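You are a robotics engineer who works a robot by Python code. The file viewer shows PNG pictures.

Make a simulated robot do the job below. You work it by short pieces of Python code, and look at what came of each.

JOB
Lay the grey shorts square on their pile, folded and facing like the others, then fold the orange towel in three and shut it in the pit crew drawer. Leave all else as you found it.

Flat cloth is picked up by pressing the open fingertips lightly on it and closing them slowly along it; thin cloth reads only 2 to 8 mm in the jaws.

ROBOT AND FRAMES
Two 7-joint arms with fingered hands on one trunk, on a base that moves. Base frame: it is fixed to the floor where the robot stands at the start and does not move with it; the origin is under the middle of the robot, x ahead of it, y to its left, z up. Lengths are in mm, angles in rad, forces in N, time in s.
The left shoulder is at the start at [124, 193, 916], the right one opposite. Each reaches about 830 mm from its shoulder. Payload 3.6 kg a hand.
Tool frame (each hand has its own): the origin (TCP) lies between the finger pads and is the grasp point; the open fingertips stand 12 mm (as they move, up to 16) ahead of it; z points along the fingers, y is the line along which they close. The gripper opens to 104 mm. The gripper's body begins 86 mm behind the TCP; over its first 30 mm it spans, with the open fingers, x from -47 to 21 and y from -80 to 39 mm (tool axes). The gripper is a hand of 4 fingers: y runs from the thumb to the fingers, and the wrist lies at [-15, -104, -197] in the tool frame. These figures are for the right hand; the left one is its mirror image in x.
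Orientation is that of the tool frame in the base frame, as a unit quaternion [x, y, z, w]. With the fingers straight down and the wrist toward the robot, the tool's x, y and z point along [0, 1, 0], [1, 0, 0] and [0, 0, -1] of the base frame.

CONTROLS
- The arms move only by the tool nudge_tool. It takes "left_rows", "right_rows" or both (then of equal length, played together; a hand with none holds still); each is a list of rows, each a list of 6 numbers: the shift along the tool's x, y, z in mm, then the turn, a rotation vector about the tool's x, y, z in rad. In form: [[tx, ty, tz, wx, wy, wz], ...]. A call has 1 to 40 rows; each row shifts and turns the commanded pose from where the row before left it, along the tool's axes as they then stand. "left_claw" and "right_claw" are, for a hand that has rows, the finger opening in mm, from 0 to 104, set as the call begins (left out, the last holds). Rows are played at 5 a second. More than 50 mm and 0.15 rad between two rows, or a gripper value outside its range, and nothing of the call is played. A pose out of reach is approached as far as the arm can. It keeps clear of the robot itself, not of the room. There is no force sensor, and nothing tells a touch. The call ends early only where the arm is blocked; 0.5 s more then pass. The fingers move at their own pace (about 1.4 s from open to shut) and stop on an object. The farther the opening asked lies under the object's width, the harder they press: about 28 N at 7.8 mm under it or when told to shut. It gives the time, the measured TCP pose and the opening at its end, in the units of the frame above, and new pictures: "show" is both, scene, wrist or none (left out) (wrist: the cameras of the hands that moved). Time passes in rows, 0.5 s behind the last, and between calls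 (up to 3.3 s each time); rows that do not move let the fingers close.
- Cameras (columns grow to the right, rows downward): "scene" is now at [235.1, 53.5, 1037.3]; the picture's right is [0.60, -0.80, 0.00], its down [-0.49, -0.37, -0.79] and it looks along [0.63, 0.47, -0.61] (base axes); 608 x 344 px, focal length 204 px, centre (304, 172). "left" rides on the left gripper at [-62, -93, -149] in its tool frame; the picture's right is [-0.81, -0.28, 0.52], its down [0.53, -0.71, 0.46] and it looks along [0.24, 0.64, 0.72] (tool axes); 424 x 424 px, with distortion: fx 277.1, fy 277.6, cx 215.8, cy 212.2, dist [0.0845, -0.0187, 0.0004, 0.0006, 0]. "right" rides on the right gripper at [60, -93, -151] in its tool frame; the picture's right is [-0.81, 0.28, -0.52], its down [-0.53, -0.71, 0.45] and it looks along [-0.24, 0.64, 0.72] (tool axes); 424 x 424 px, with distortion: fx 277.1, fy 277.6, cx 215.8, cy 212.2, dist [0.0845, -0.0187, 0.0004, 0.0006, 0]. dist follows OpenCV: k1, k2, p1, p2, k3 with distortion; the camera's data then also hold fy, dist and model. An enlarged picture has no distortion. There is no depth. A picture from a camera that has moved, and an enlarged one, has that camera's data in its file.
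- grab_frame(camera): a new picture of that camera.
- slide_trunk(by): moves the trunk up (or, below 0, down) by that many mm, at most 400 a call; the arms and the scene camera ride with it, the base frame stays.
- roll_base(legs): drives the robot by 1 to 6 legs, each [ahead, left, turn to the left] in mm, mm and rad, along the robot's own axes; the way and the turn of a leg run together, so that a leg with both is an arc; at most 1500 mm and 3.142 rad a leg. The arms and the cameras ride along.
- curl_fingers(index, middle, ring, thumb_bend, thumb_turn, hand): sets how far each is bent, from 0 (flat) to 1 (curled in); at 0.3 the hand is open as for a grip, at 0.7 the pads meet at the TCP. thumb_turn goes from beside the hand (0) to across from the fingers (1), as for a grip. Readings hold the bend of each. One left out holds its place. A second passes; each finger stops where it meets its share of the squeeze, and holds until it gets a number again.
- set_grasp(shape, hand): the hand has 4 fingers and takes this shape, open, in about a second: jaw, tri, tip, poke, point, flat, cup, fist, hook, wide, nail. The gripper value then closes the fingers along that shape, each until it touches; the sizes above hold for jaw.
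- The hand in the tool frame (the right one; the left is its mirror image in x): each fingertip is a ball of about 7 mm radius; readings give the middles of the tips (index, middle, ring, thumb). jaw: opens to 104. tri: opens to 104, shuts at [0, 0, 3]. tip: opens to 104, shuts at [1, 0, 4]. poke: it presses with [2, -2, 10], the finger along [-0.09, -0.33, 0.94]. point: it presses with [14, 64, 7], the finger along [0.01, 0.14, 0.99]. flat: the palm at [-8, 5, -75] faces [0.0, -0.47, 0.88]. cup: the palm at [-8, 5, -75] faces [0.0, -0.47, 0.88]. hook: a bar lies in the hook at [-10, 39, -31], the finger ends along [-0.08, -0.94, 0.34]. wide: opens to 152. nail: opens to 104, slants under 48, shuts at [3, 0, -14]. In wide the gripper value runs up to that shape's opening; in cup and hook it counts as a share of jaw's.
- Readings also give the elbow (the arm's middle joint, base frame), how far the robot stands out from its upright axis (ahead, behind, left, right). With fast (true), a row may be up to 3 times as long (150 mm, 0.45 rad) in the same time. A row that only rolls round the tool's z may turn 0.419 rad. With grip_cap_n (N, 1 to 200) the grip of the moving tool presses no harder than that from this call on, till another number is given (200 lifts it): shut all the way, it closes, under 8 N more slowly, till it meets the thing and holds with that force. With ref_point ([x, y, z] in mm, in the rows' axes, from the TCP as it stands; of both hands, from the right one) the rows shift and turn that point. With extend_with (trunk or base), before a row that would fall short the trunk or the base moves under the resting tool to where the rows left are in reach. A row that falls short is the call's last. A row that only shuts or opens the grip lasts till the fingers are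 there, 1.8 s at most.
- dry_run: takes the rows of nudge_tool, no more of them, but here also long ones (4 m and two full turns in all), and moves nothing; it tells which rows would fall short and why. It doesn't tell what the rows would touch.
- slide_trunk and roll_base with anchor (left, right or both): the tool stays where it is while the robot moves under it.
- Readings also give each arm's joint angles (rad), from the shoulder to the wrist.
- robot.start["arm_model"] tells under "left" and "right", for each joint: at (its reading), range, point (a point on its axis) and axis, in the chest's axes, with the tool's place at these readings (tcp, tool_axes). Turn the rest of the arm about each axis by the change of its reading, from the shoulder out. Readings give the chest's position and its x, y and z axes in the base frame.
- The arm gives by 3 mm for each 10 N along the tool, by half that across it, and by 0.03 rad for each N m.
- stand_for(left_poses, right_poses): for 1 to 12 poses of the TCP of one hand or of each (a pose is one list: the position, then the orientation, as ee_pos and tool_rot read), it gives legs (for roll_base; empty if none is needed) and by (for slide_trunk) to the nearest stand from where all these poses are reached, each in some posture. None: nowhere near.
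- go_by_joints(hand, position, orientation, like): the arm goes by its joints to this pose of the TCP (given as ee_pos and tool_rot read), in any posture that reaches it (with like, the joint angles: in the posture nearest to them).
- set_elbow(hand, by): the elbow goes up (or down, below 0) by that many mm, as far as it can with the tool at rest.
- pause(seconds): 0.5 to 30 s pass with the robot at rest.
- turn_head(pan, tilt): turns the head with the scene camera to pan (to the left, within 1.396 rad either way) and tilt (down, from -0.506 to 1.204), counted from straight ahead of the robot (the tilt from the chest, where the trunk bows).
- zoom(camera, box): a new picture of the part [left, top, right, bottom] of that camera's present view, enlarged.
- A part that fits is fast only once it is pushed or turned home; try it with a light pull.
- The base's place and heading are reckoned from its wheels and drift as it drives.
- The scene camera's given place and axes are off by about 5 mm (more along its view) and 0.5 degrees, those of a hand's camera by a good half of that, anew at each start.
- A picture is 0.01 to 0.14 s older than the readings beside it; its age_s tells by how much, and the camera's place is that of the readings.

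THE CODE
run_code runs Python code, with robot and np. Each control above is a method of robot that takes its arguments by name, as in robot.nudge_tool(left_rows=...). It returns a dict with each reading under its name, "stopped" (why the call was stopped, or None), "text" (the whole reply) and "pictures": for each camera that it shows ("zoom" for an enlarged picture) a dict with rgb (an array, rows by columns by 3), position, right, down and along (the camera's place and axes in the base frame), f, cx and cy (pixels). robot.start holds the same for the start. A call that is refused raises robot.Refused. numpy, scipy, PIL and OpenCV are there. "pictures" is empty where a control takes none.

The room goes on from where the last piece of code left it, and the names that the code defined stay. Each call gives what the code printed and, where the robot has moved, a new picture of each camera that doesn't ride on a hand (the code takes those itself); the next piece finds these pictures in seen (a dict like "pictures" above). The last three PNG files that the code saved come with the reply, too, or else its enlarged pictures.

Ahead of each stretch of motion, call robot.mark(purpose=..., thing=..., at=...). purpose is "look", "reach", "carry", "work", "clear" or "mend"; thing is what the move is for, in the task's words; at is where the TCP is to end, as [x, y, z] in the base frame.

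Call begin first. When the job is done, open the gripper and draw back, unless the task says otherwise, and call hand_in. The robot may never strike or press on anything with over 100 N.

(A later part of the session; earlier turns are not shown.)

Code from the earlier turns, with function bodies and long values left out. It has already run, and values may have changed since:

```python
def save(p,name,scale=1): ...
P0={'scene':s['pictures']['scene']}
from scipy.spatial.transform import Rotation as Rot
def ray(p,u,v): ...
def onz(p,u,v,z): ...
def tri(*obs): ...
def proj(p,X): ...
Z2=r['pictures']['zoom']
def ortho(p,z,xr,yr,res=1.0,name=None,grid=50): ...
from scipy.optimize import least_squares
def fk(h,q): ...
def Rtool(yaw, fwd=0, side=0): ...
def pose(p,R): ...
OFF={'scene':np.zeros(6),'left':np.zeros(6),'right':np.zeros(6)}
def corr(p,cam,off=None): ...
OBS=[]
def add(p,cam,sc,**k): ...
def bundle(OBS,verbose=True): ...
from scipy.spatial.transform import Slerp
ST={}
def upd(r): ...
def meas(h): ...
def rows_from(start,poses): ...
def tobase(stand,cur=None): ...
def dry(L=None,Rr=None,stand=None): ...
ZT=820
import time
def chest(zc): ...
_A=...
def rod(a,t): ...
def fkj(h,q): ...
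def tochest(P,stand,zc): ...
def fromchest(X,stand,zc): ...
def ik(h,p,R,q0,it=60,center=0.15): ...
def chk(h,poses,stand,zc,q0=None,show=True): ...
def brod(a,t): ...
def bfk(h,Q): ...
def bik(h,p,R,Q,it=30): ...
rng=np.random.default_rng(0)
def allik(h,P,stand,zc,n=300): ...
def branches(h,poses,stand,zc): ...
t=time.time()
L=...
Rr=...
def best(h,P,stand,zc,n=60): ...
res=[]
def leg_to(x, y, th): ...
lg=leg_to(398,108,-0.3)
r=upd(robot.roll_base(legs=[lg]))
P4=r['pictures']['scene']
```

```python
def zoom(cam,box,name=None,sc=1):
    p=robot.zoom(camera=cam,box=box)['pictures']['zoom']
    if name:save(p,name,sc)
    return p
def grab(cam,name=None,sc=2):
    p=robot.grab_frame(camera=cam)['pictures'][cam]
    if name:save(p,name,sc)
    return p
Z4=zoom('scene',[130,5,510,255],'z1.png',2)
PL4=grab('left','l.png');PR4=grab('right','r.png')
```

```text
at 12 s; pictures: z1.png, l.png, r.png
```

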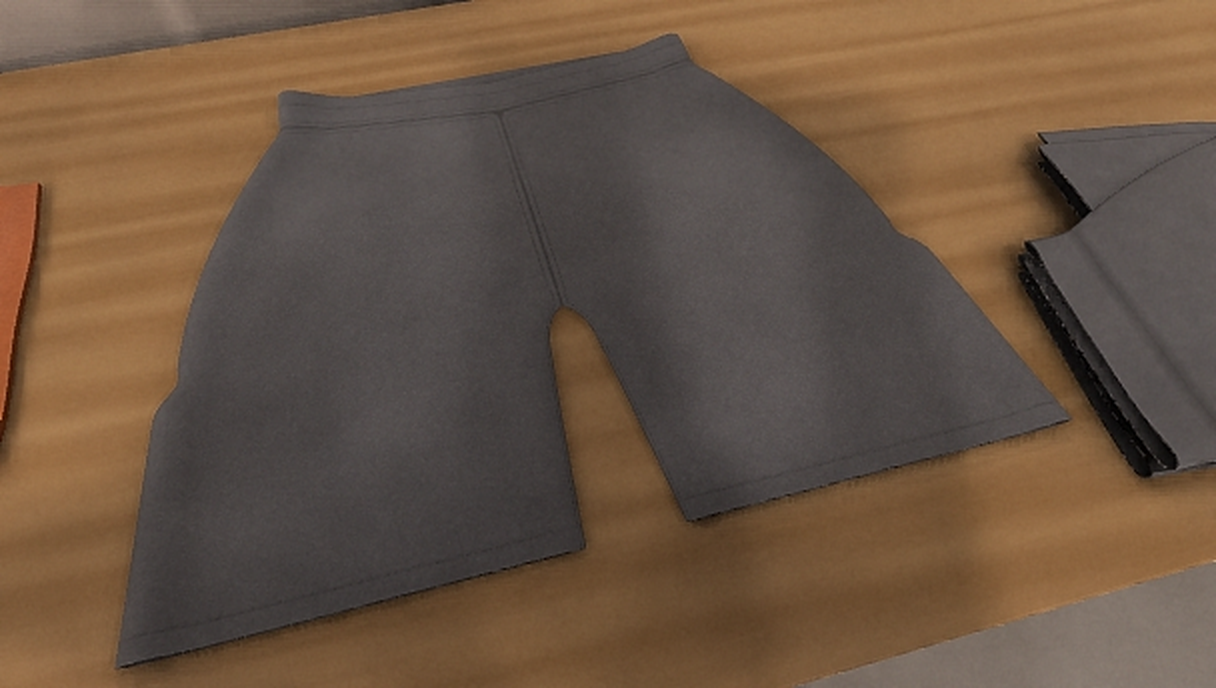

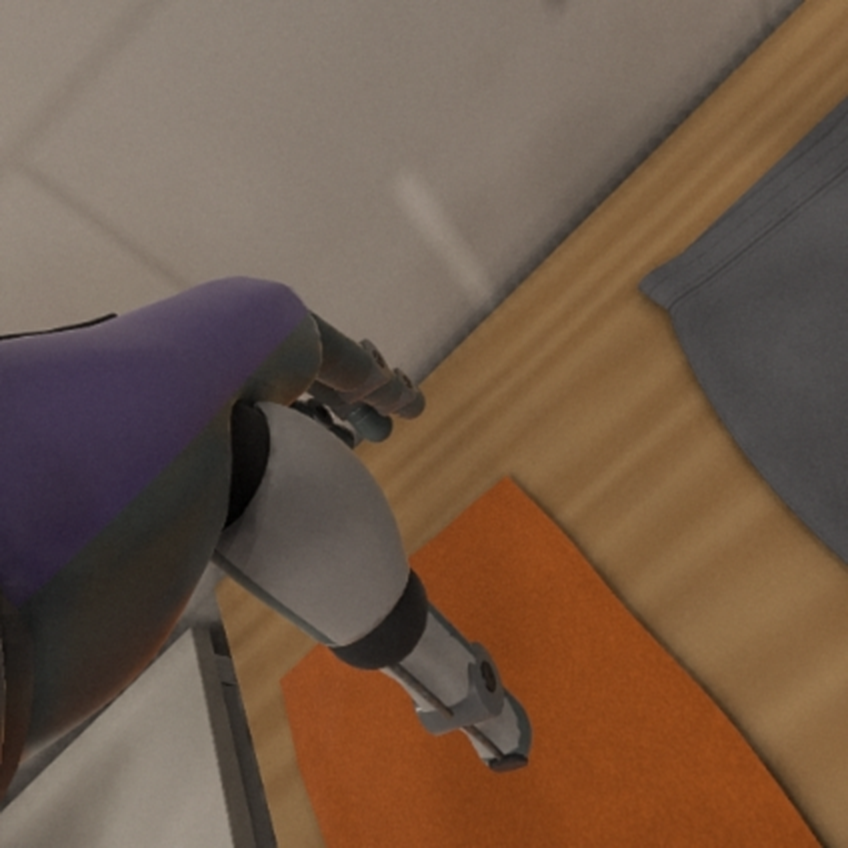

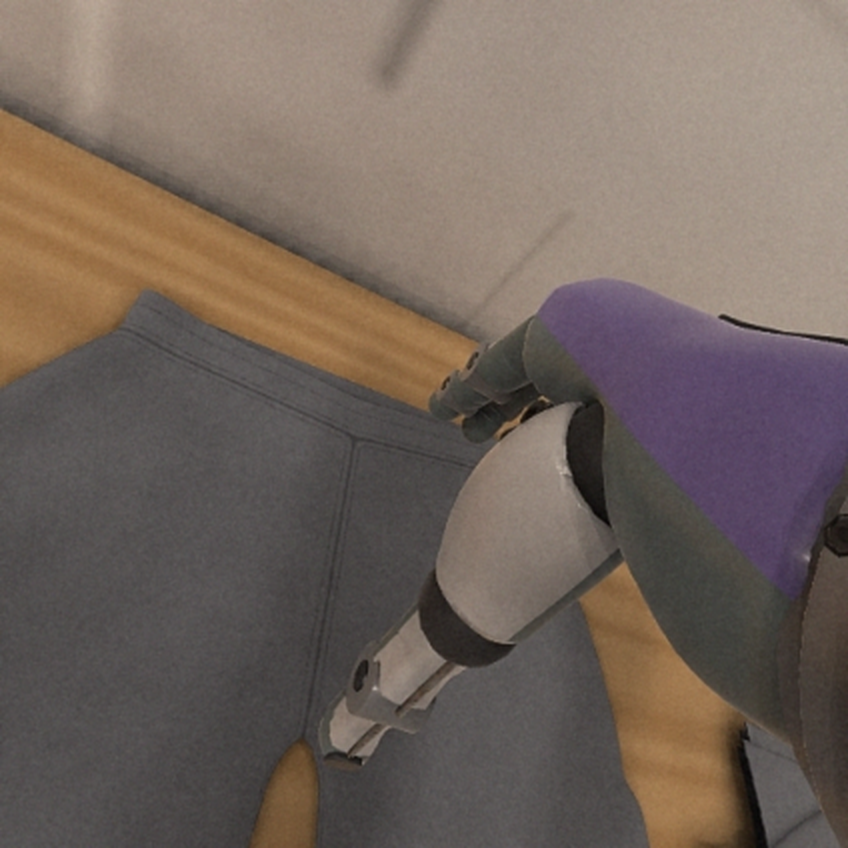

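```python
OBS=[o+(0,) if len(o)==5 else o for o in OBS]
def add(p,cam,sc,stand,**k):
    for n,(u,v) in k.items(): OBS.append((n,p,cam,u/sc,v/sc,stand))
add(Z4,'scene',2,1,Lh=(117,668),Li=(585,548),Ri=(690,520),Rh=(1071,420),cr=(563,306),ju=(499,113),tFR=(40,184),wL=(281,93),wLs=(280,128),pWF=(1027,241),pWN=(1175,469),pHF=(1040,146),pHF0=(1039,133),wR=(676,34))
add(P4,'scene',2,1,tNR=(118,641),tFR=(227,144),pFF=(1117,97))
add(PL4,'left',2,1,wL=(640,285),wLs=(668,309),tFR=(510,476),tFL=(281,680))
add(PR4,'right',2,1,wL=(145,290),wLs=(121,329),ju=(354,438),cr=(303,739),pWF=(747,724))
add(Z2,'scene',2,0,wL=(469,134),wR=(840,65))
add(P0['right'],'right',2,0,wL=(493,21),wR=(724,241))
add(P0['scene'],'scene',2,0,tFL=(630,132))
def drift(p,d):
    q=dict(p);R=Rot.from_euler('z',d[2]).as_matrix()
    q['position']=R@np.asarray(p['position'])+[d[0],d[1],0]
    for k in('right','down','along'):q[k]=R@np.asarray(p[k])
    return q
DR={}
def bundle(OBS,ref,verbose=True):
    names=sorted(n for n in set(o[0] for o in OBS) if sum(o[0]==n for o in OBS)>1);cams=['scene','left','right']
    O=[o for o in OBS if o[0] in names]
    sts=sorted(set(o[5] for o in O)-{ref});n0=18+3*len(sts)
    X0=np.array([tri(*[(o[1],o[3],o[4]) for o in O if o[0]==n])[0] for n in names])
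    grp={}
    for o in O:grp.setdefault(id(o[1]),[]).append(o)
    def res(x):
        off={c:x[6*i:6*i+6] for i,c in enumerate(cams)};X=x[n0:].reshape(-1,3);r=[]
        dr={s_:x[18+3*i:21+3*i] for i,s_ in enumerate(sts)};dr[ref]=np.zeros(3)
        for g in grp.values():
            _,p,c,_,_,s_=g[0]
            uv=proj(drift(corr(p,c,off[c]),dr[s_]),X[[names.index(o[0]) for o in g]])
            sg=max(0.7,p['f']/600)
            r+=list(((uv[:,:2]-np.array([[o[3],o[4]] for o in g]))/sg).ravel())
        for c in cams:
            k=1 if c=='scene' else 0.6
            r+=list(off[c][:3]/(np.array([3,3,6])*k))+list(off[c][3:]/(0.006*k))
        for s_ in sts:r+=list(dr[s_]/[30,30,0.03])
        return np.array(r)
    so=least_squares(res,np.r_[np.zeros(n0),X0.ravel()],x_scale=np.r_[np.tile([1,1,1,.002,.002,.002],3),np.tile([1,1,.002],len(sts)),np.ones(X0.size)],loss='soft_l1')
    sd=np.sqrt(np.diag(np.linalg.inv(so.jac.T@so.jac)))
    for i,c in enumerate(cams): OFF[c]=so.x[6*i:6*i+6];print(c,OFF[c][:3],np.degrees(OFF[c][3:]))
    DR.clear();DR[ref]=np.zeros(3)
    for i,s_ in enumerate(sts):DR[s_]=so.x[18+3*i:21+3*i];print('drift',s_,DR[s_])
    X=dict(zip(names,so.x[n0:].reshape(-1,3)))
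    if verbose:
        for i,n in enumerate(names):print(n,X[n].round(1),sd[n0+3*i:n0+3+3*i].round(1))
    print('rms',np.sqrt(np.mean(so.fun**2)))
    return X
LM=bundle(OBS,1)
ortho(corr(Z4,'scene'),824,(600,1180),(-400,350),0.7,'o1.png');0
```

```text
scene [0.576 2.43  5.157] [-0.332  0.136  0.309]
left [-2.431 -0.329  0.519] [ 0.234 -0.057 -0.044]
right [ 0.249 -0.517 -3.036] [0.282 0.12  0.228]
drift 0 [ 1.379  2.486 -0.004]
Lh [662.7 298.7 827.7] [1.5 1.4 1.7]
Li [651.4  17.7 822.1] [1.5 1.3 2. ]
Rh [ 635.2 -333.   826.7] [1.4 2.2 2. ]
Ri [648.1 -53.2 821.9] [1.4 1.3 1.8]
cr [837.5 -26.3 822.6] [1.5 1.4 1.9]
dBR [553.3 240.9 683.8] [1.8 1.5 2.7]
ju [1068.5  -35.8  823.8] [2.7 1.7 2.4]
pFF [ 826.5 -654.1  849.1] [2.7 4.4 2.5]
pFN [ 550.8 -609.4  858. ] [ 8.8 13.1 10.2]
pHF [ 862.4 -459.8  842.9] [2.8 3.6 2.5]
pHF0 [ 880.6 -475.7  839. ] [2.9 3.7 2.6]
pWF [ 775.5 -383.2  842.8] [2.4 3.  2.6]
pWN [ 582.5 -357.3  841.4] [1.2 2.4 2.1]
pWN0 [ 582.6 -354.7  826.4] [2.1 2.9 3.2]
tFL [1117.5  652.3  833.1] [4.2 4.6 4.2]
tFR [1094.6  366.   826.1] [2.6 1.9 2.1]
tNL [622.5 704.  826.4] [5.7 8.3 4.8]
tNR [598.  413.7 823. ] [1.4 1.8 1.8]
wL [1134.8  152.8  837.5] [2.4 1.6 2.1]
wLs [1097.2  159.9  830.6] [2.8 1.5 2.5]
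wR [1120.7 -232.3  830.8] [6.  3.3 3.5]
rms 6.988984378968387
at 12 s; pictures: o1.png
```

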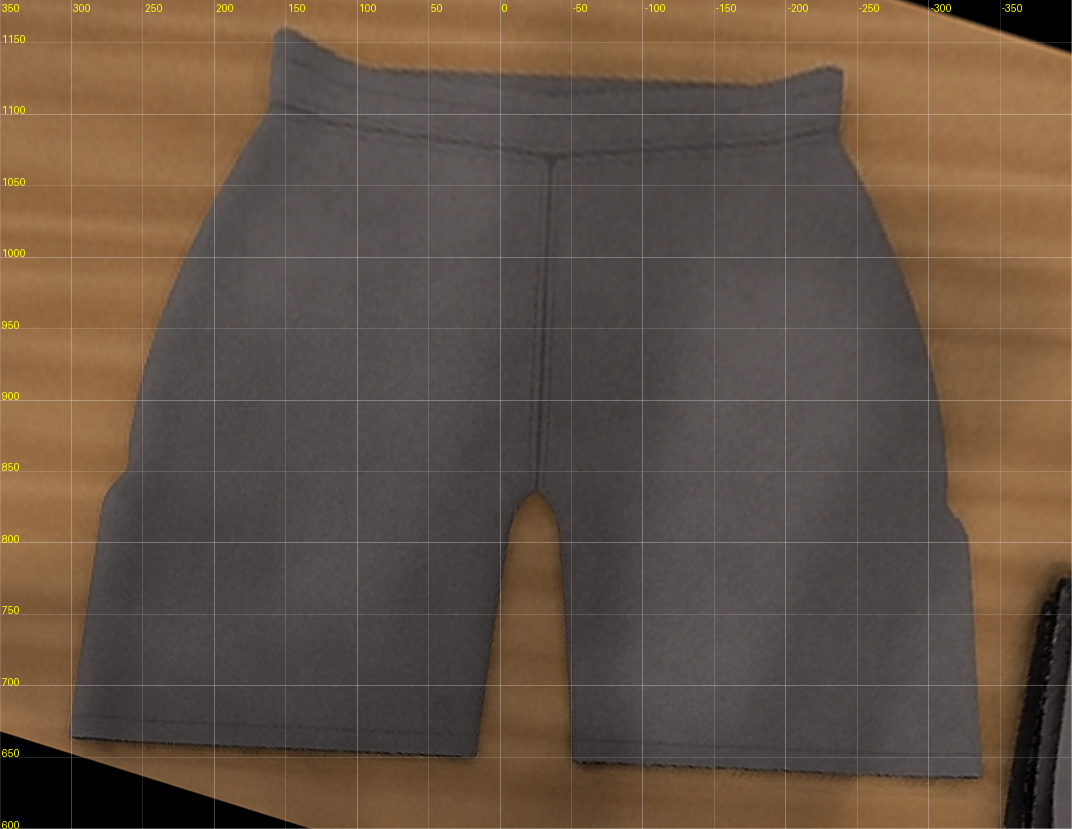

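```python
OBS=[(('pHF',)+o[1:] if (o[0]=='pWF' and o[1] is PR4) else o) for o in OBS]
LM=bundle(OBS,1,False);print({k:LM[k].round(1) for k in('Lh','Li','Ri','cr','ju','wL','wLs','tNR')})
STAND=ST['robot x, y, heading'];ZC=1100
Pr=(np.array([692,275,920.]),Rtool(85))
m,qR,W=best('right',Pr,STAND,ZC,200);print(m,qR,W[3])
robot.mark(purpose='reach',thing='grey shorts, left hem corner',at=[692,280,835])
try:
    r=upd(robot.go_by_joints(hand='right',position=list(Pr[0]),orientation=list(Rot.from_matrix(Pr[1]).as_quat()),like=[float(a) for a in qR]));print(r['text'])
except robot.Refused as e: print('refused',e)
```

```text
scene [0.548 2.641 5.205] [-0.312  0.137  0.308]
left [-2.323 -0.338  0.547] [ 0.235 -0.062 -0.054]
right [ 0.468 -0.592 -2.851] [0.28  0.098 0.215]
drift 0 [ 1.157  2.838 -0.005]
rms 0.9422252672617683
{'Lh': array([662.7, 298.7, 827.7]), 'Li': array([651.3,  17.7, 821.9]), 'Ri': array([648.1, -53.1, 821.7]), 'cr': array([837.6, -26.4, 822.4]), 'ju': array([1068.7,  -35.9,  823.7]), 'wL': array([1135. ,  152.7,  837.4]), 'wLs': array([1097.2,  159.9,  830.7]), 'tNR': array([597.9, 413.7, 822.9])}
0.2550091529419126 [ 2.247 -0.146 -1.556  1.953  1.448 -0.912  0.403] [ 734.59  -117.18  1128.675]
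refused it found no way there; nothing moved
at 12 s; pictures: scene
```

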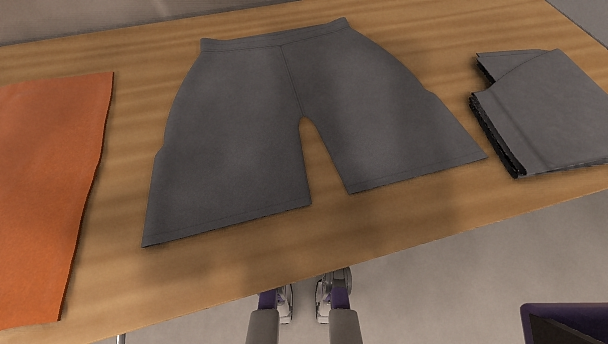

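```python
def FKb(h,q):
    c=np.array(ST['chest position']);C=np.array(ST['chest axes']).T
    p,R,pts,ax=fkj(h,np.asarray(q,float));return C@p+c,C@R,pts@C.T+c
q0=np.array(ST['right_joint angles'])
for s_ in np.linspace(0,1,11):
    q=q0+(qR-q0)*s_;p,R,W=FKb('right',q);print(round(s_,1),q.round(2),p.round(),'z',R[:,2].round(2),'y',R[:,1].round(2),'wr',W[5].round())
print(FKb('left',ST['left_joint angles'])[2].round())
```

```text
0.0 [ 2.4   0.18 -1.24  1.78 -1.91  1.89 -1.66] [ 879.   33. 1074.] z [-0.  0. -1.] y [ 0.95 -0.3  -0.  ] wr [ 775.   50. 1272.]
0.1 [ 2.39  0.15 -1.27  1.8  -1.58  1.61 -1.45] [ 819.  127. 1045.] z [-0.27  0.33 -0.9 ] y [ 0.93 -0.16 -0.34] wr [ 772.   65. 1255.]
0.2 [ 2.37  0.11 -1.3   1.82 -1.24  1.33 -1.24] [ 744.  204. 1054.] z [-0.54  0.59 -0.6 ] y [ 0.73 -0.03 -0.68] wr [ 768.   80. 1238.]
0.3 [ 2.36  0.08 -1.33  1.83 -0.9   1.05 -1.04] [ 685.  262. 1096.] z [-0.64  0.75 -0.17] y [ 0.36  0.1  -0.93] wr [ 763.   94. 1221.]
0.4 [ 2.34  0.05 -1.36  1.85 -0.57  0.77 -0.83] [ 662.  303. 1151.] z [-0.48  0.84  0.24] y [-0.12  0.21 -0.97] wr [ 757.  107. 1204.]
0.5 [ 2.32  0.02 -1.4   1.87 -0.23  0.49 -0.63] [ 680.  332. 1190.] z [-0.11  0.89  0.45] y [-0.57  0.31 -0.76] wr [ 749.  120. 1188.]
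0.6 [ 2.31 -0.02 -1.43  1.88  0.1   0.21 -0.42] [ 721.  354. 1190.] z [0.3  0.89 0.35] y [-0.83  0.43 -0.36] wr [ 741.  131. 1172.]
0.7 [ 2.29 -0.05 -1.46  1.9   0.44 -0.07 -0.21] [ 760.  364. 1146.] z [ 0.58  0.81 -0.01] y [-0.81  0.58  0.07] wr [ 731.  143. 1156.]
0.8 [ 2.28 -0.08 -1.49  1.92  0.78 -0.35 -0.01] [ 773.  358. 1068.] z [ 0.6   0.64 -0.48] y [-0.55  0.77  0.33] wr [ 721.  153. 1141.]
0.9 [ 2.26 -0.11 -1.52  1.94  1.11 -0.63  0.2 ] [747. 329. 982.] z [ 0.36  0.36 -0.86] y [-0.19  0.93  0.31] wr [ 710.  162. 1126.]
1.0 [ 2.25 -0.15 -1.56  1.95  1.45 -0.91  0.4 ] [686. 278. 915.] z [-0.03  0.01 -1.  ] y [0.09 1.   0.01] wr [ 698.  171. 1111.]
[[ 517.  205. 1089.]
 [ 537.  270. 1089.]
 [ 566.  359. 1085.]
 [ 654.  560. 1097.]
 [ 715.  537. 1167.]
 [ 814.  437. 1304.]
 [ 845.  427. 1260.]]
at 12 s; pictures: none, as the robot has not moved
```

```python
WL=FKb('left',ST['left_joint angles']);Lpts=np.vstack([np.linspace(WL[2][1],WL[2][3],8),np.linspace(WL[2][3],WL[2][5],8),np.linspace(WL[2][5],WL[0],8)])
def segd(P,a,b):
    t=np.clip((P-a)@(b-a)/max((b-a)@(b-a),1e-9),0,1);return np.linalg.norm(P-a-t[:,None]*(b-a),axis=1)
cands=[]
for pos in ([800,60,1000],[780,150,1000],[820,0,1050],[850,50,1000],[760,100,980],[800,120,1050]):
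  for yaw,fw,sd in ((45,0,0),(70,0,0),(60,20,20),(85,0,30),(70,15,40)):
    P=(np.array(pos,float),Rtool(yaw,fw,sd));m,q,W=best('right',P,STAND,ZC,100)
    if q is None:continue
    path=[FKb('right',q0+(q-q0)*s_) for s_ in np.linspace(0,1,15)];T=np.array([a[0] for a in path])
    dev=segd(T,T[0],T[-1]).max();dl=min(np.linalg.norm(Lpts-t_,axis=1).min() for t_ in T)
    cands.append((round(dev),round(dl),round(T[:,2].min()),pos,(yaw,fw,sd),round(m,2),q.round(2)))
for c in sorted(cands,key=lambda c:c[0])[:20]:print(c)
```

```text
(239, 184, 972, [760, 100, 980], (70, 15, 40), np.float64(0.13), array([ 1.41,  0.69, -0.96,  2.43,  1.19, -0.65,  0.12]))
(241, 176, 991, [780, 150, 1000], (70, 15, 40), np.float64(0.26), array([ 1.5 ,  0.47, -1.  ,  2.34,  1.03, -0.75,  0.28]))
(246, 199, 988, [850, 50, 1000], (70, 15, 40), np.float64(0.67), array([ 1.98,  0.81, -1.45,  2.07,  2.15, -0.32, -0.63]))
(253, 174, 990, [800, 60, 1000], (70, 15, 40), np.float64(0.36), array([ 2.25,  0.88, -1.77,  2.27,  2.34, -0.09, -0.75]))
(254, 212, 1039, [820, 0, 1050], (70, 15, 40), np.float64(0.56), array([ 1.97,  0.98, -1.27,  2.14,  2.27, -0.48, -0.64]))
(258, 172, 991, [780, 150, 1000], (85, 0, 30), np.float64(0.73), array([ 2.13,  0.49, -1.49,  2.03,  2.12, -0.55, -0.5 ]))
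(258, 178, 972, [760, 100, 980], (85, 0, 30), np.float64(0.57), array([ 2.12,  0.68, -1.54,  2.13,  2.24, -0.55, -0.68]))
(273, 188, 1041, [800, 120, 1050], (70, 15, 40), np.float64(0.36), array([ 1.48,  0.39, -0.74,  2.27,  1.25, -0.95,  0.13]))
(277, 213, 990, [800, 60, 1000], (85, 0, 30), np.float64(0.83), array([ 1.72,  0.59, -0.98,  1.96,  2.02, -1.02, -0.58]))
(281, 235, 988, [850, 50, 1000], (85, 0, 30), np.float64(0.85), array([ 1.71,  0.48, -0.92,  1.73,  2.02, -1.15, -0.69]))
(281, 198, 1041, [800, 120, 1050], (85, 0, 30), np.float64(0.86), array([ 1.94,  0.46, -1.1 ,  1.93,  2.01, -0.91, -0.4 ]))
(291, 176, 972, [760, 100, 980], (70, 0, 0), np.float64(0.56), array([ 2.39,  0.43, -1.52,  2.14,  1.72, -0.94,  0.24]))
(292, 203, 988, [850, 50, 1000], (45, 0, 0), np.float64(0.76), array([ 2.19,  0.44, -1.29,  1.96,  1.46, -1.25,  0.48]))
(294, 208, 988, [850, 50, 1000], (70, 0, 0), np.float64(0.79), array([ 2.17,  0.42, -1.29,  1.79,  1.77, -1.22, -0.13]))
(297, 164, 991, [780, 150, 1000], (70, 0, 0), np.float64(0.64), array([ 2.32,  0.24, -1.41,  1.97,  1.67, -1.06,  0.27]))
(298, 211, 988, [850, 50, 1000], (60, 20, 20), np.float64(0.46), array([ 1.48,  0.42, -0.69,  2.2 ,  1.13, -1.23,  0.04]))
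(299, 153, 991, [780, 150, 1000], (45, 0, 0), np.float64(0.6), array([ 2.32,  0.2 , -1.37,  2.09,  1.37, -1.25,  0.9 ]))
(299, 239, 1039, [820, 0, 1050], (85, 0, 30), np.float64(0.75), array([ 1.74,  0.59, -0.78,  1.8 ,  2.12, -1.26, -0.62]))
(300, 208, 990, [800, 60, 1000], (70, 0, 0), np.float64(0.77), array([ 2.18,  0.48, -1.28,  2.  ,  1.74, -1.19,  0.04]))
(304, 196, 990, [800, 60, 1000], (60, 20, 20), np.float64(0.18), array([ 1.47,  0.48, -0.71,  2.39,  1.09, -1.26,  0.21]))
at 12 s; pictures: none, as the robot has not moved
```

```python
from scipy.optimize import minimize
def bFKb(h,Q):
    c=np.array(ST['chest position']);C=np.array(ST['chest axes']).T
    p,R,pts,ax=bfk(h,Q);return p@C.T+c,C@R,pts@C.T+c
rgR=_A['right'][3];cc=np.array(ST['chest position']);CC=np.array(ST['chest axes']).T
def cost(qm,show=False):
    s_=np.linspace(0,1,10)[:,None];Q=np.vstack([q0+(qm-q0)*s_,qm+(qR-qm)*s_])
    T,R,W=bFKb('right',Q)
    ln=np.linalg.norm(np.diff(T,axis=0),axis=1).sum()
    d1=segd(T[:10],T[0],T[9]).max();d2=segd(T[10:],T[10],T[-1]).max()
    dl=np.linalg.norm(T[:,None]-Lpts[None],axis=2).min()
    wr=((W[:,5]-cc)@CC)[:,0]*0+ (W[:,5,:2]-STAND[:2])@np.array([np.cos(STAND[2]),np.sin(STAND[2])])
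    mg=np.minimum(qm-rgR[:,0],rgR[:,1]-qm).min()
    c=ln+3*max(0,d1-130)+3*max(0,d2-130)+4*max(0,220-dl)+5*np.maximum(0,930-T[:-2,2]).max()+3*np.maximum(0,270-wr).max()+1000*max(0,0.2-mg)+30*np.abs(np.diff(Q,axis=0)).sum()
    if show:print(ln,d1,d2,dl,mg);print(np.c_[T,W[:,5],W[:,3]].round())
    return c
bestv=None
for k in range(6):
    so=minimize(cost,(q0+qR)/2+rng.normal(0,0.3,7),method='Nelder-Mead',options=dict(maxfev=1500))
    if bestv is None or so.fun<bestv.fun:bestv=so
qm=bestv.x;print(qm,bestv.fun);cost(qm,True)
```

```text
[ 2.453  0.36  -2.053  2.091 -0.075  0.563 -0.486] 899.0680944503589
571.1921793726892 40.30590718939687 105.96345108261559 220.00000499909888 0.42257724048546974
[[ 879.   33. 1074.  775.   50. 1272.  701. -213. 1176.]
 [ 848.   62. 1033.  778.   51. 1246.  699. -219. 1175.]
 [ 810.   88. 1000.  781.   49. 1219.  697. -224. 1174.]
 [ 769.  109.  978.  782.   46. 1192.  695. -230. 1173.]
 [ 733.  129.  966.  783.   40. 1165.  693. -235. 1172.]
 [ 705.  147.  963.  782.   31. 1139.  690. -241. 1171.]
 [ 691.  163.  964.  780.   21. 1113.  687. -247. 1170.]
 [ 690.  174.  964.  776.    9. 1088.  684. -253. 1169.]
 [ 702.  180.  957.  770.   -5. 1064.  680. -260. 1167.]
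 [ 721.  176.  941.  763.  -20. 1041.  677. -266. 1166.]
 [ 721.  176.  941.  763.  -20. 1041.  677. -266. 1166.]
 [ 746.  209.  957.  761.    4. 1046.  687. -251. 1162.]
 [ 768.  234.  967.  758.   27. 1052.  697. -235. 1158.]
 [ 785.  254.  969.  753.   51. 1058.  705. -219. 1153.]
 [ 794.  268.  965.  747.   73. 1065.  713. -202. 1147.]
 [ 793.  278.  956.  739.   95. 1073.  720. -185. 1142.]
 [ 782.  284.  943.  730.  116. 1081.  725. -168. 1136.]
 [ 759.  286.  930.  720.  135. 1091.  729. -151. 1131.]
 [ 727.  284.  920.  709.  154. 1101.  732. -134. 1125.]
 [ 686.  278.  915.  698.  171. 1111.  735. -116. 1119.]]
at 12 s; pictures: none, as the robot has not moved
```

```python
def gj(h,p,R,like):
    r=upd(robot.go_by_joints(hand=h,position=[float(a) for a in p],orientation=[float(a) for a in Rot.from_matrix(R).as_quat()],like=[float(a) for a in like]))
    print(h,'t',r['time'],r['stopped'],r[h+'_ee_pos'],r[h+'_joint angles'],r[h+'_elbow']);return r
pm,Rm,_=FKb('right',qm)
try:
    gj('right',pm,Rm,qm)
    gj('right',Pr[0],Pr[1],qR)
except robot.Refused as e: print('refused',e)
```

```text
right t 15.1 None [721.4, 175.4, 940.4] [2.423, 0.374, -2.03, 2.091, -0.131, 0.562, -0.442] [676.0, -270.0, 1159.0]
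refused it found no way there; nothing moved
at 15 s; pictures: scene
```

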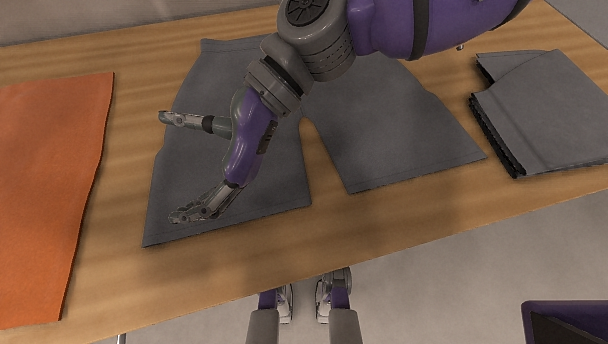

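```python
qn=np.array(ST['right_joint angles'])
path=[FKb('right',qn+(qR-qn)*s_)[:2] for s_ in np.linspace(0,1,21)[1:]]
print(dry(None,path)['text'])
print(dry(None,[Pr])['text'])
print(dry(None,[(np.array([720,250,930.]),Rtool(85))])['text'])
print(robot.stand_for(right_poses=[pose(*Pr)])['text'])
print(robot.stand_for(right_poses=[pose([692,280,835],Rtool(85))])['text'])
```

```text
right hand would fall short: row 20 (row 20: the arm would meet the other arm; short by 11.0 mm and 0.07 rad; the last pose is in reach with the trunk moved by -50.0 mm; with extend_with the robot looks for a place from which the rows are in reach)
right fingertips at the last pose, as now bent (base frame): [[684.0, 336.0, 914.0], [701.0, 336.0, 913.0], [718.0, 335.0, 916.0], [680.0, 219.0, 915.0]]
right hand would fall short: row 1 (row 1: the arm would meet the other arm; short by 3.0 mm and 0.052 rad; the last pose is in reach with the trunk moved by -50.0 mm; with extend_with the robot looks for a place from which the rows are in reach)
right fingertips at the last pose, as now bent (base frame): [[690.0, 334.0, 917.0], [707.0, 333.0, 916.0], [724.0, 333.0, 920.0], [686.0, 216.0, 918.0]]
every row is in reach
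right fingertips at the last pose, as now bent (base frame): [[718.0, 309.0, 927.0], [735.0, 308.0, 926.0], [752.0, 308.0, 930.0], [714.0, 192.0, 928.0]]
legs: []
by: -100.0
legs: []
by: 0.0
at 15 s; pictures: scene
```

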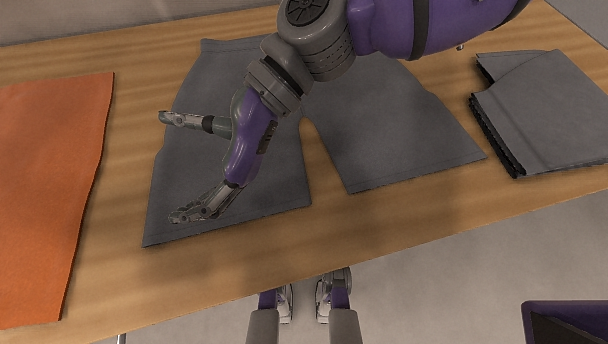

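```python
def short(r):
    t=[f"{k}: {r[k]}" for k in r if 'fall short' in k];return '\n'.join(t) if t else 'OK'
L0=meas('left');R0=meas('right')
L=[([1100,146,ZT+13],Rtool(-88,14)),([1098,90,ZT+100],Rtool(-85,22)),([1095,-30,ZT+140],Rtool(-80,30)),([1092,-150,ZT+100],Rtool(-75,35,5)),([1088,-215,ZT+30],Rtool(-70,35,10))]
Rr=[([692,278,ZT+13],Rtool(85)),([687,180,ZT+150],Rtool(85)),([682,-20,ZT+200],Rtool(85)),([675,-220,ZT+150],Rtool(88,0,10)),([670,-315,ZT+30],Rtool(90,0,20))]
pre=[FKb('right',qn+(qR-qn)*s_)[:2] for s_ in np.linspace(0,0.8,9)[1:]]
Lpre=[L0]*7+[([1080,170,ZT+100],Rtool(-80,14))]
print(short(dry(Lpre+L,pre+Rr)))
print('left only',short(dry(Lpre+L[:1],None)))
print('right only',short(dry(None,pre+Rr)))
print(robot.stand_for(left_poses=[pose(*L[0])],right_poses=[pose(*Rr[0])])['text'])
```

```text
left hand would fall short: row 11, 12, 13 (row 11: joint 2 at its end (1 is at the shoulder); short by 8.0 mm and 0.017 rad; another posture of the arm reaches the last pose; with extend_with the robot looks for a place from which the rows are in reach)
left only OK
right only OK
legs: [[75.0, 0.0, 0.0]]
by: 0.0
at 15 s; pictures: scene
```

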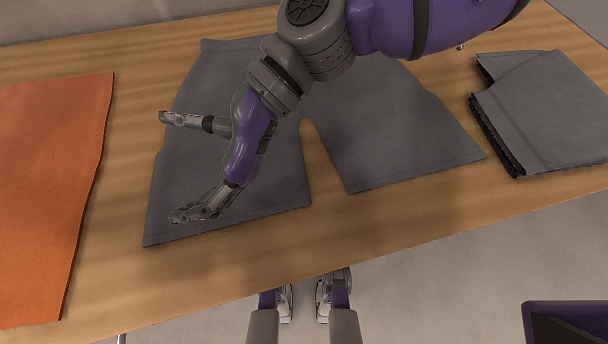

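```python
Pl=(np.array([1095,152,890.]),Rtool(-88,14))
m,qL,W=best('left',Pl,STAND,ZC,200);print(m,qL,W[3])
ql0=np.array(ST['left_joint angles'])
print(bFKb('left',ql0+(qL-ql0)*np.linspace(0,1,8)[:,None])[0].round())
robot.mark(purpose='reach',thing='grey shorts, left waist corner',at=[1100,146,835])
try: gj('left',Pl[0],Pl[1],qL)
except robot.Refused as e: print('refused',e)
L0=meas('left')
print(short(dry([L0]*8+L,pre+Rr)))
print('right only',short(dry(None,pre+Rr[:1])))
PL5=grab('left','l.png')
```

```text
0.8479967454442153 [ 1.864  0.838 -1.142  1.248  1.722 -1.159 -1.017] [ 814.366  407.324 1043.389]
[[ 909.  392. 1107.]
 [ 939.  379. 1067.]
 [ 970.  354. 1027.]
 [ 998.  319.  989.]
 [1024.  277.  954.]
 [1046.  233.  922.]
 [1067.  190.  895.]
 [1088.  155.  874.]]
left t 18.0 None [1095.4, 152.1, 890.3] [1.854, 0.819, -1.065, 1.241, 1.672, -1.196, -1.018] [814.0, 404.0, 1036.0]
OK
right only OK
at 18 s; pictures: scene, l.png
```

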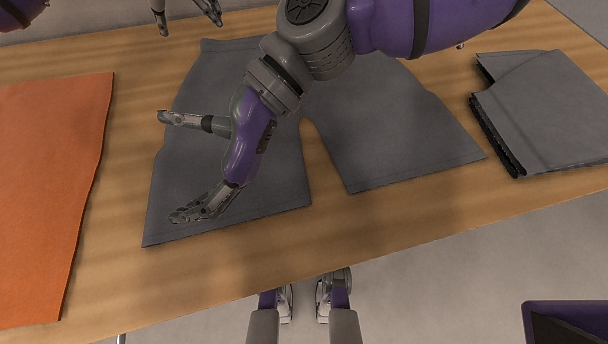

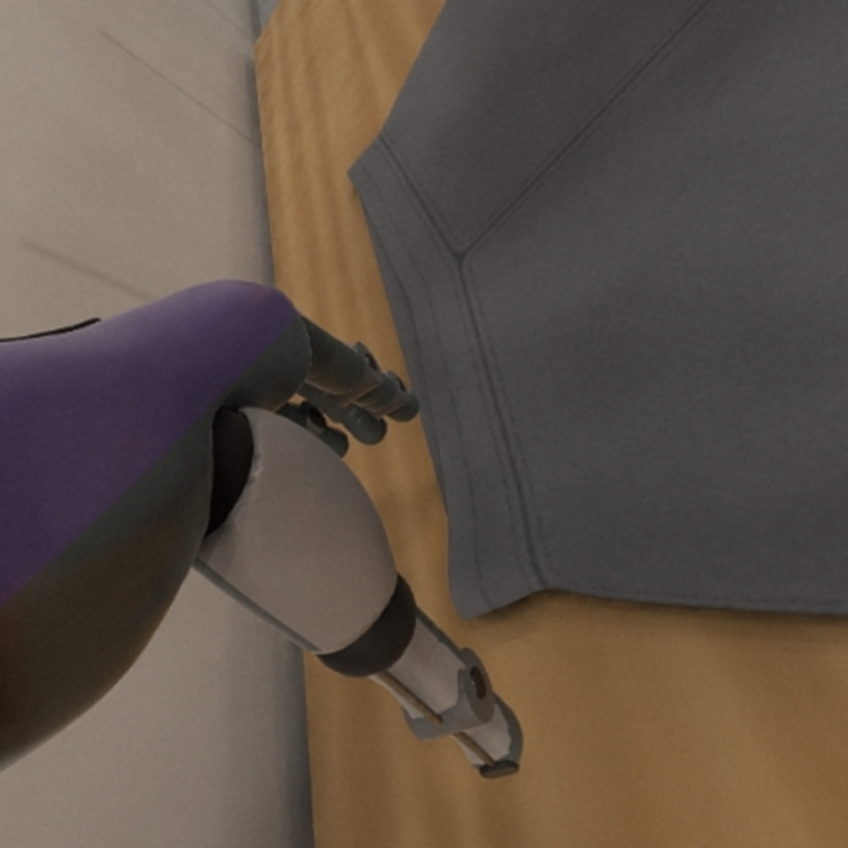

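```python
def chest(zc):
    pit=np.interp(zc,[780,929.6,1100.5,1228.2,1315],np.radians([49,42.35,33.23,23.24,14]))
    return np.array([np.interp(zc,[780,929.6,1100.5,1228.2,1315],[135,106.7,64.5,36.7,10]),0,zc]),Rot.from_euler('y',pit).as_matrix()
Pr=(np.array([694,274,868.]),Rtool(85))
m,qR,W=best('right',Pr,STAND,ZC,200);print(m,qR,W[3])
print(bFKb('right',qn+(qR-qn)*np.linspace(0,1,8)[:,None])[0].round())
robot.mark(purpose='reach',thing='grey shorts, left hem corner',at=[692,278,835])
try: gj('right',Pr[0],Pr[1],qR)
except robot.Refused as e: print('refused',e)
print(short(dry(L,Rr)))
PR5=grab('right','r.png')
def tips(h):
    p,R=meas(h);return np.array(ST[h+'_fingertips'])@R.T+p
print(proj(corr(PL5,'left'),tips('left'))*2);print(proj(corr(PR5,'right'),tips('right'))*2)
```

```text
0.2667148484194962 [ 2.019 -0.135 -1.565  1.937  1.257 -1.022  0.336] [ 728.088 -118.913 1049.1  ]
[[721. 175. 940.]
 [754. 217. 953.]
 [782. 246. 955.]
 [800. 265. 945.]
 [802. 276. 925.]
 [785. 281. 901.]
 [750. 281. 880.]
 [700. 273. 869.]]
right t 20.4 None [694.0, 273.5, 867.7] [2.004, -0.14, -1.56, 1.95, 1.243, -1.042, 0.349] [733.0, -118.0, 1045.0]
OK
[[406.602 408.386 437.922]
 [373.721 430.297 448.631]
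 [333.043 445.57  454.202]
 [497.317 735.513 290.192]]
[[446.433 409.017 440.778]
 [480.264 428.814 453.475]
 [520.305 443.599 456.352]
 [352.51  735.739 290.016]]
at 20 s; pictures: scene, r.png
```

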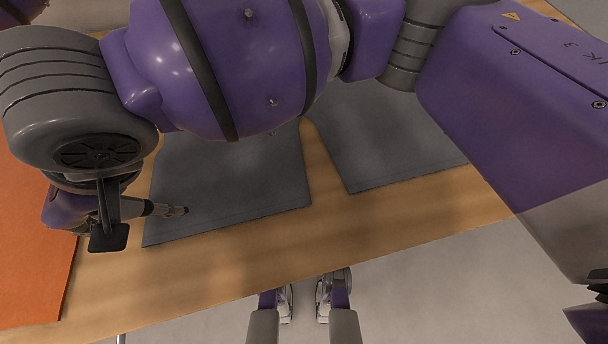

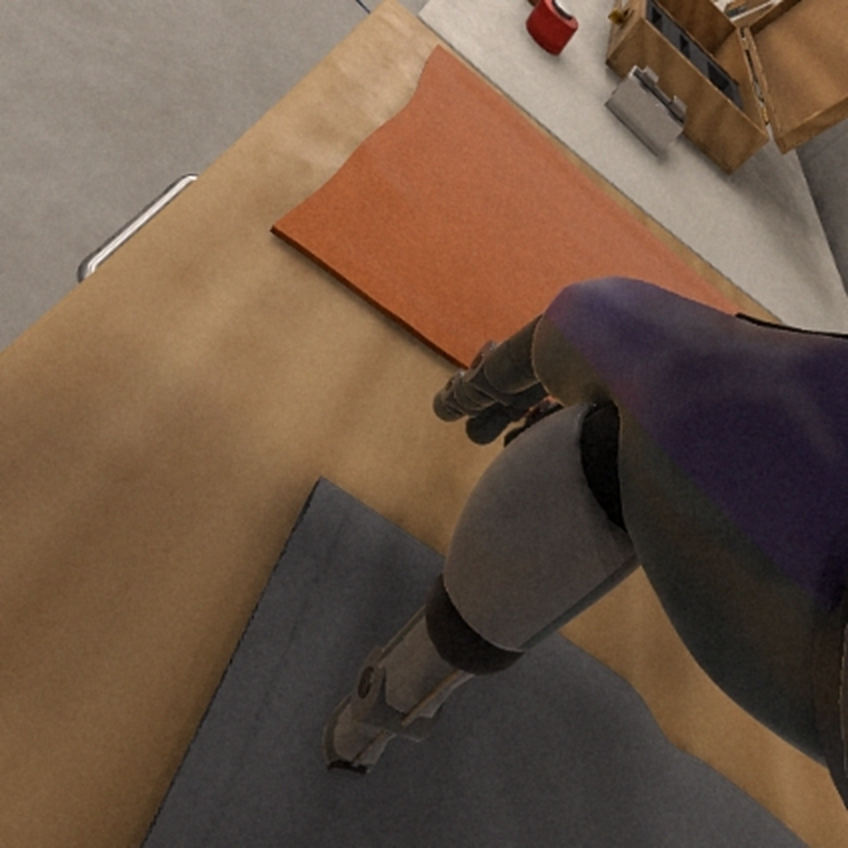

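```python
add(PR5,'right',2,1,Lh=(321,478),tNR=(273,228),tNL=(439,45))
add(PL5,'left',2,1,ju=(461,256),wR=(349,174),wL=(469,617),wLs=(543,590))
LM=bundle(OBS,1)
ortho(corr(PL5,'left'),826,(980,1200),(40,240),0.3,'o1.png',grid=10);ortho(corr(PR5,'right'),825,(620,800),(200,380),0.3,'o2.png',grid=10);0
```

```text
scene [0.152 2.431 4.874] [-0.364  0.103  0.279]
left [-2.975  0.056  1.195] [ 0.173 -0.088  0.039]
right [-0.403 -0.799 -3.168] [0.225 0.086 0.18 ]
drift 0 [ 2.334  2.542 -0.004]
Lh [663.  299.6 827.3] [0.8 0.8 1.4]
Li [651.2  18.5 822.6] [1.2 0.8 1.7]
Rh [ 635.1 -331.5  827.4] [1.1 1.6 1.8]
Ri [648.  -52.3 822.4] [1.2 0.9 1.6]
cr [837.1 -25.3 823. ] [1.1 0.8 1.6]
dBR [554.4 242.1 682.2] [1.4 0.9 2.4]
ju [1065.3  -34.3  826.4] [1.4 1.1 1.6]
pFF [ 826.3 -651.9  849.6] [2.5 3.7 2.3]
pFN [ 552.1 -608.9  857.5] [ 8.7 12.9 10.1]
pHF [ 865.7 -461.2  841.2] [3.5 3.5 2.8]
pHF0 [ 880.1 -473.6  839.6] [2.7 3.1 2.4]
pWF [ 772.7 -379.1  845.3] [1.8 2.2 2.1]
pWN [ 582.6 -355.8  842.2] [1.  1.7 1.8]
pWN0 [ 582.6 -353.2  827.1] [1.9 2.3 2.9]
tFL [1118.4  654.2  832.4] [3.9 3.9 4.1]
tFR [1094.9  367.3  825.7] [2.1 1.3 1.8]
tNL [624.  706.3 826.7] [1.4 3.7 2.2]
tNR [597.4 414.4 823.7] [0.8 1.2 1.5]
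wL [1134.5  154.8  835.7] [1.5 0.9 1.8]
wLs [1098.4  161.   830. ] [1.4 0.8 1.9]
wR [1118.8 -230.2  831.3] [1.7 1.9 1.7]
rms 1.001901723017386
at 20 s; pictures: o1.png, o2.png
```

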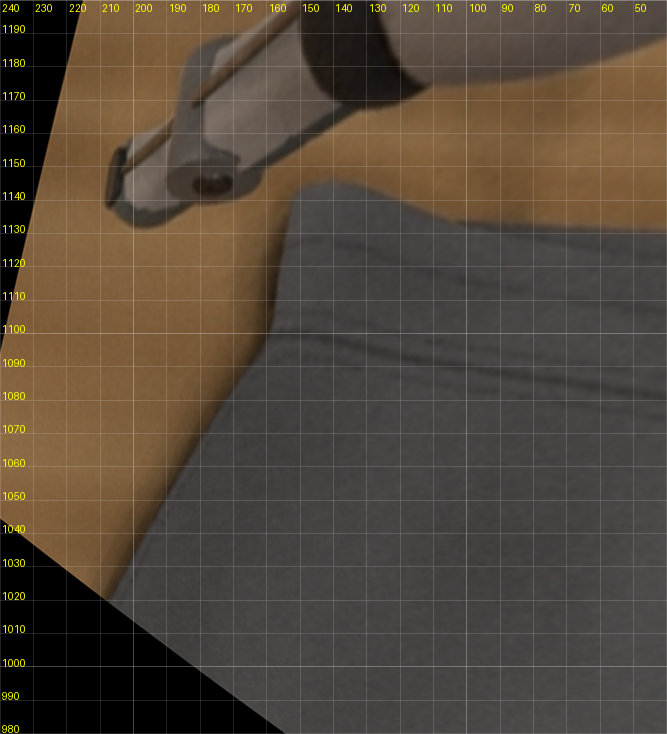

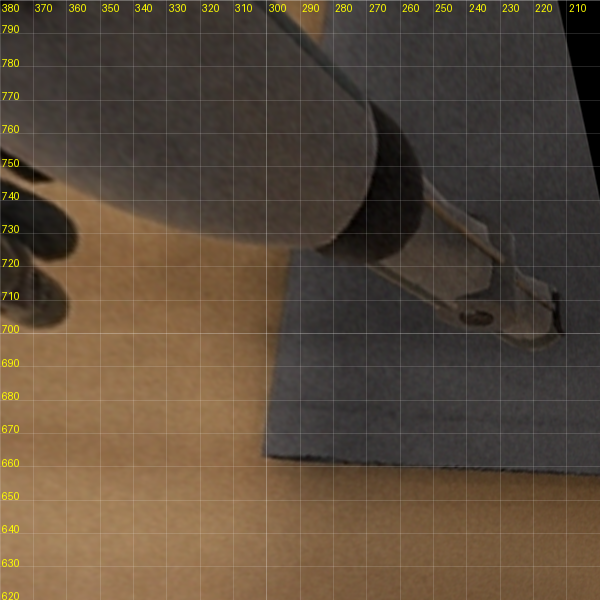

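```python
from scipy.interpolate import PchipInterpolator
from scipy.spatial.transform import RotationSpline
CMD={'left':(Pl[0].copy(),Pl[1]),'right':(Pr[0].copy(),Pr[1])}
def plan(wp,v=35,w=0.13,ease=True,n=None):
    """wp: {hand:[(p,R),...]} equal counts; returns {hand:[poses]} on a smooth path from the commanded pose"""
    K=len(next(iter(wp.values())));full={h:[CMD[h]]+[(np.asarray(p,float),R) for p,R in wp[h]] for h in wp}
    seg=np.array([max(max(np.linalg.norm(f[i+1][0]-f[i][0])/v,np.linalg.norm(Rot.from_matrix(f[i][1].T@f[i+1][1]).as_rotvec())/w,1e-3) for f in full.values()) for i in range(K)])
    T=np.r_[0,np.cumsum(seg)]
    N=n or int(np.ceil(T[-1]+(1.5 if ease and T[-1]>1.5 else 0)))
    while True:
        wt=np.ones(N)
        if ease and N>=4: wt[0]=wt[-1]=0.45
        if ease and N>=8: wt[0]=wt[-1]=0.35;wt[1]=wt[-2]=0.75
        ts=np.minimum(np.cumsum(wt)/wt.sum()*T[-1],T[-1]);out={};ok=True
        for h,f in full.items():
            P=PchipInterpolator(T,np.array([a[0] for a in f]))(ts) if K>1 else f[0][0]+(f[1][0]-f[0][0])*(ts/T[-1])[:,None]
            Rs=Slerp(T,Rot.from_matrix(np.array([a[1] for a in f])))(ts).as_matrix()
            out[h]=list(zip(P,Rs));rw=np.array(rows_from(CMD[h],out[h]))
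            if np.linalg.norm(rw[:,:3],axis=1).max()>49.5 or np.linalg.norm(rw[:,3:],axis=1).max()>0.148: ok=False
        if ok:return out
        N+=1
def play(ps,claw=None,cap=None,check=True,hold=0,**kw):
    if check:
        N=len(next(iter(ps.values())));st_=max(1,int(np.ceil(N/38)))
        d=robot.dry_run(**{h+'_rows':rows_from(CMD[h],ps[h][::-1][::st_][::-1]) for h in ps})
        if short(d)!='OK': print('NOT PLAYED',short(d));return None
    ps={h:list(ps[h])+[ps[h][-1]]*hold for h in ps};N=len(next(iter(ps.values())))
    for i in range(0,N,40):
        k={h+'_rows':rows_from(CMD[h],ps[h][i:i+40]) for h in ps}
        if i==0:
            for h in (claw or {}):k[h+'_claw']=claw[h]
            if cap:k['grip_cap_n']=cap
        r=upd(robot.nudge_tool(**k,**kw))
        for h in ps:CMD[h]=ps[h][i:i+40][-1]
        if r['stopped']:
            print('STOPPED',r['stopped']);print(r['text'])
            for h in ps:CMD[h]=meas(h)
            break
    for h in ps:
        p,R=meas(h);print(h[0],'t%.1f'%r['time'],'pos',p,'err',(p-CMD[h][0]).round(1),'rot',np.degrees(Rot.from_matrix(R@CMD[h][1].T).as_rotvec()).round(1),'open',r[h+'_opening'],'bend',r[h+'_bend'])
    return r
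def move(claw=None,cap=None,v=35,w=0.13,n=None,check=True,hold=0,ease=True,**wp):
    return play(plan(wp,v,w,ease,n),claw,cap,check,hold)
GL=(np.array([1099,141,ZT+22.]),Rtool(-92,6));GR=(np.array([695,276,ZT+22.]),Rtool(84))
robot.mark(purpose='reach',thing='grey shorts, left waist and hem corners',at=[1099,141,836])
r=move(left=[GL],right=[GR],claw={'left':36,'right':36},n=5)
for h in('left','right'):print(ST[h+'_fingertips']);print(tips(h))
print(ST['chest position'],ST['left_joint angles'],ST['right_joint angles'])
grab('left','l.png');grab('right','r.png');0
```

```text
l t21.9 pos [1098.6  140.9  842.2] err [-0.4 -0.1  0.2] rot [ 0.1  0.  -0.1] open 38.2 bend [0.56, 0.56, 0.56, 0.55, 1.0]
r t21.9 pos [695.3 275.7 841.7] err [ 0.3 -0.3 -0.3] rot [-0.2  0.   0.2] open 36.4 bend [0.56, 0.56, 0.56, 0.56, 1.0]
[[-6.0, 24.6, 3.9], [11.4, 25.8, 4.5], [26.8, 25.7, -0.5], [-0.5, -27.5, 3.1]]
[[1092.163  116.541  837.555]
 [1109.477  114.715  838.755]
 [1124.268  114.247  845.326]
 [1099.407  168.407  839.226]]
[[5.7, 25.0, 4.3], [-11.1, 25.5, 4.0], [-27.2, 25.5, 0.0], [-0.3, -24.3, 2.9]]
[[692.175 301.133 837.299]
 [708.938 299.921 837.6  ]
 [724.955 298.297 841.604]
 [693.123 251.484 838.897]]
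[463.9, 90.8, 1100.5] [1.845, 0.651, -1.066, 0.923, 1.733, -1.311, -1.199] [1.958, -0.141, -1.616, 1.934, 1.169, -1.014, 0.367]
at 22 s; pictures: scene, l.png, r.png
```

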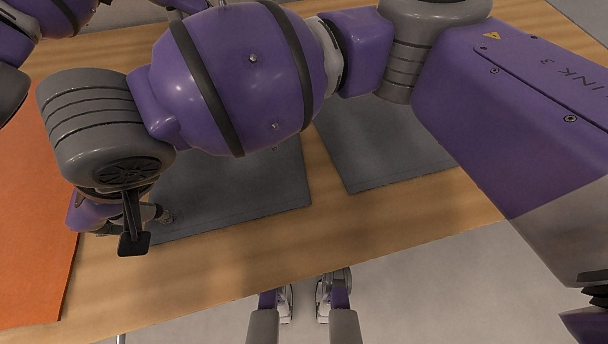

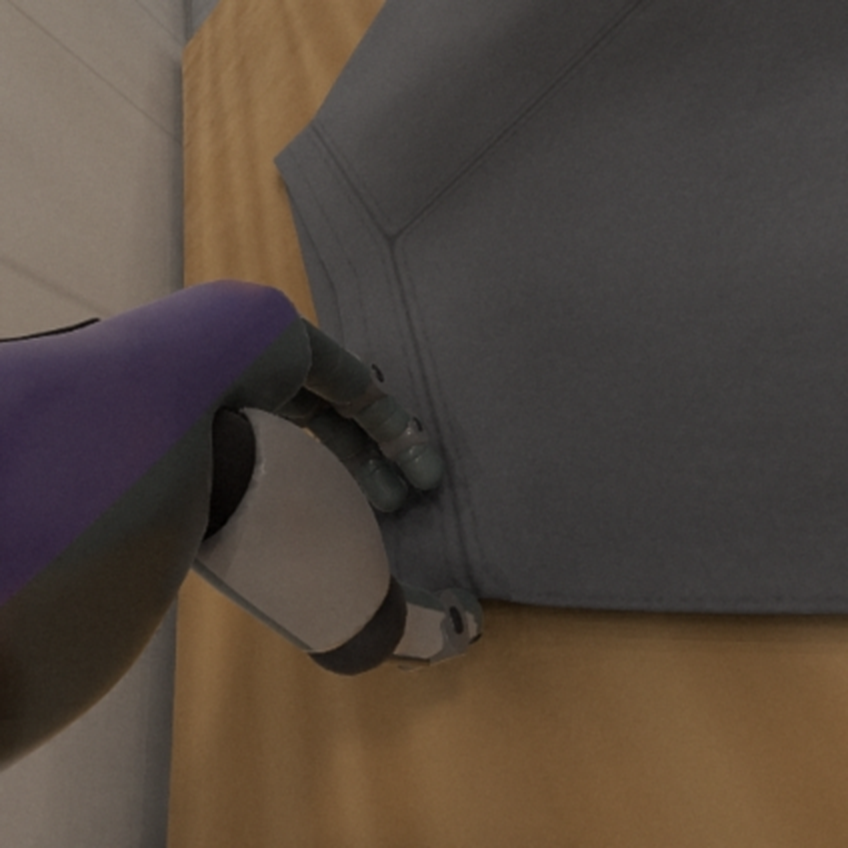

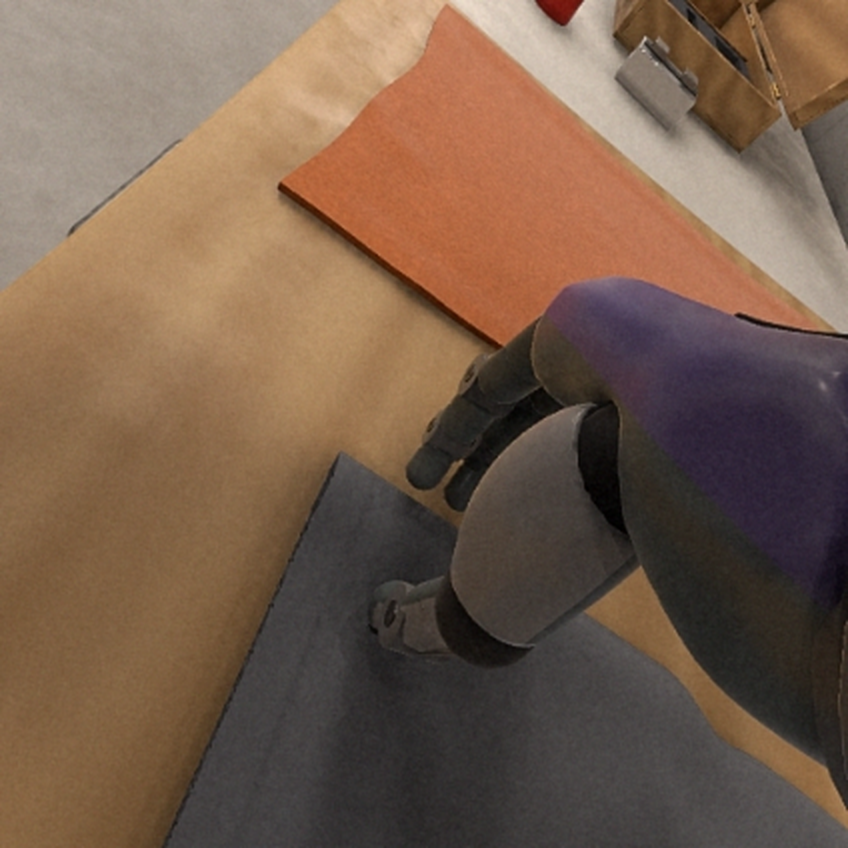

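```python
def shift(d,hs=('left','right'),**k):
    return move(**{h:[(CMD[h][0]+np.asarray(d[h] if isinstance(d,dict) else d,float),CMD[h][1])] for h in hs},**k)
def tz():
    for h in('left','right'):print('  ',h,'tips z',tips(h)[:,2].round(1),'y',np.array(ST[h+'_fingertips'])[:,1])
r=shift([0,0,-9],n=2,check=False);tz()
if max(meas(h)[0][2]-CMD[h][0][2] for h in CMD)<0.8:
    r=shift([0,0,-3],n=1,check=False);tz()
```

```text
l t22.6 pos [1099.1  140.4  834.7] err [ 0.1 -0.6  1.7] rot [ 0.   0.  -0.1] open 36.2 bend [0.57, 0.57, 0.56, 0.56, 1.0]
r t22.6 pos [695.  275.9 833.6] err [ 0.  -0.1  0.6] rot [-0.2  0.1  0. ] open 36.8 bend [0.56, 0.56, 0.56, 0.55, 1.0]
   left tips z [830.1 831.7 837.9 831.9] y [ 24.6  25.6  25.7 -25.3]
   right tips z [829.2 829.5 833.4 830.8] y [ 25.   25.5  25.5 -25.6]
at 23 s; pictures: scene
```

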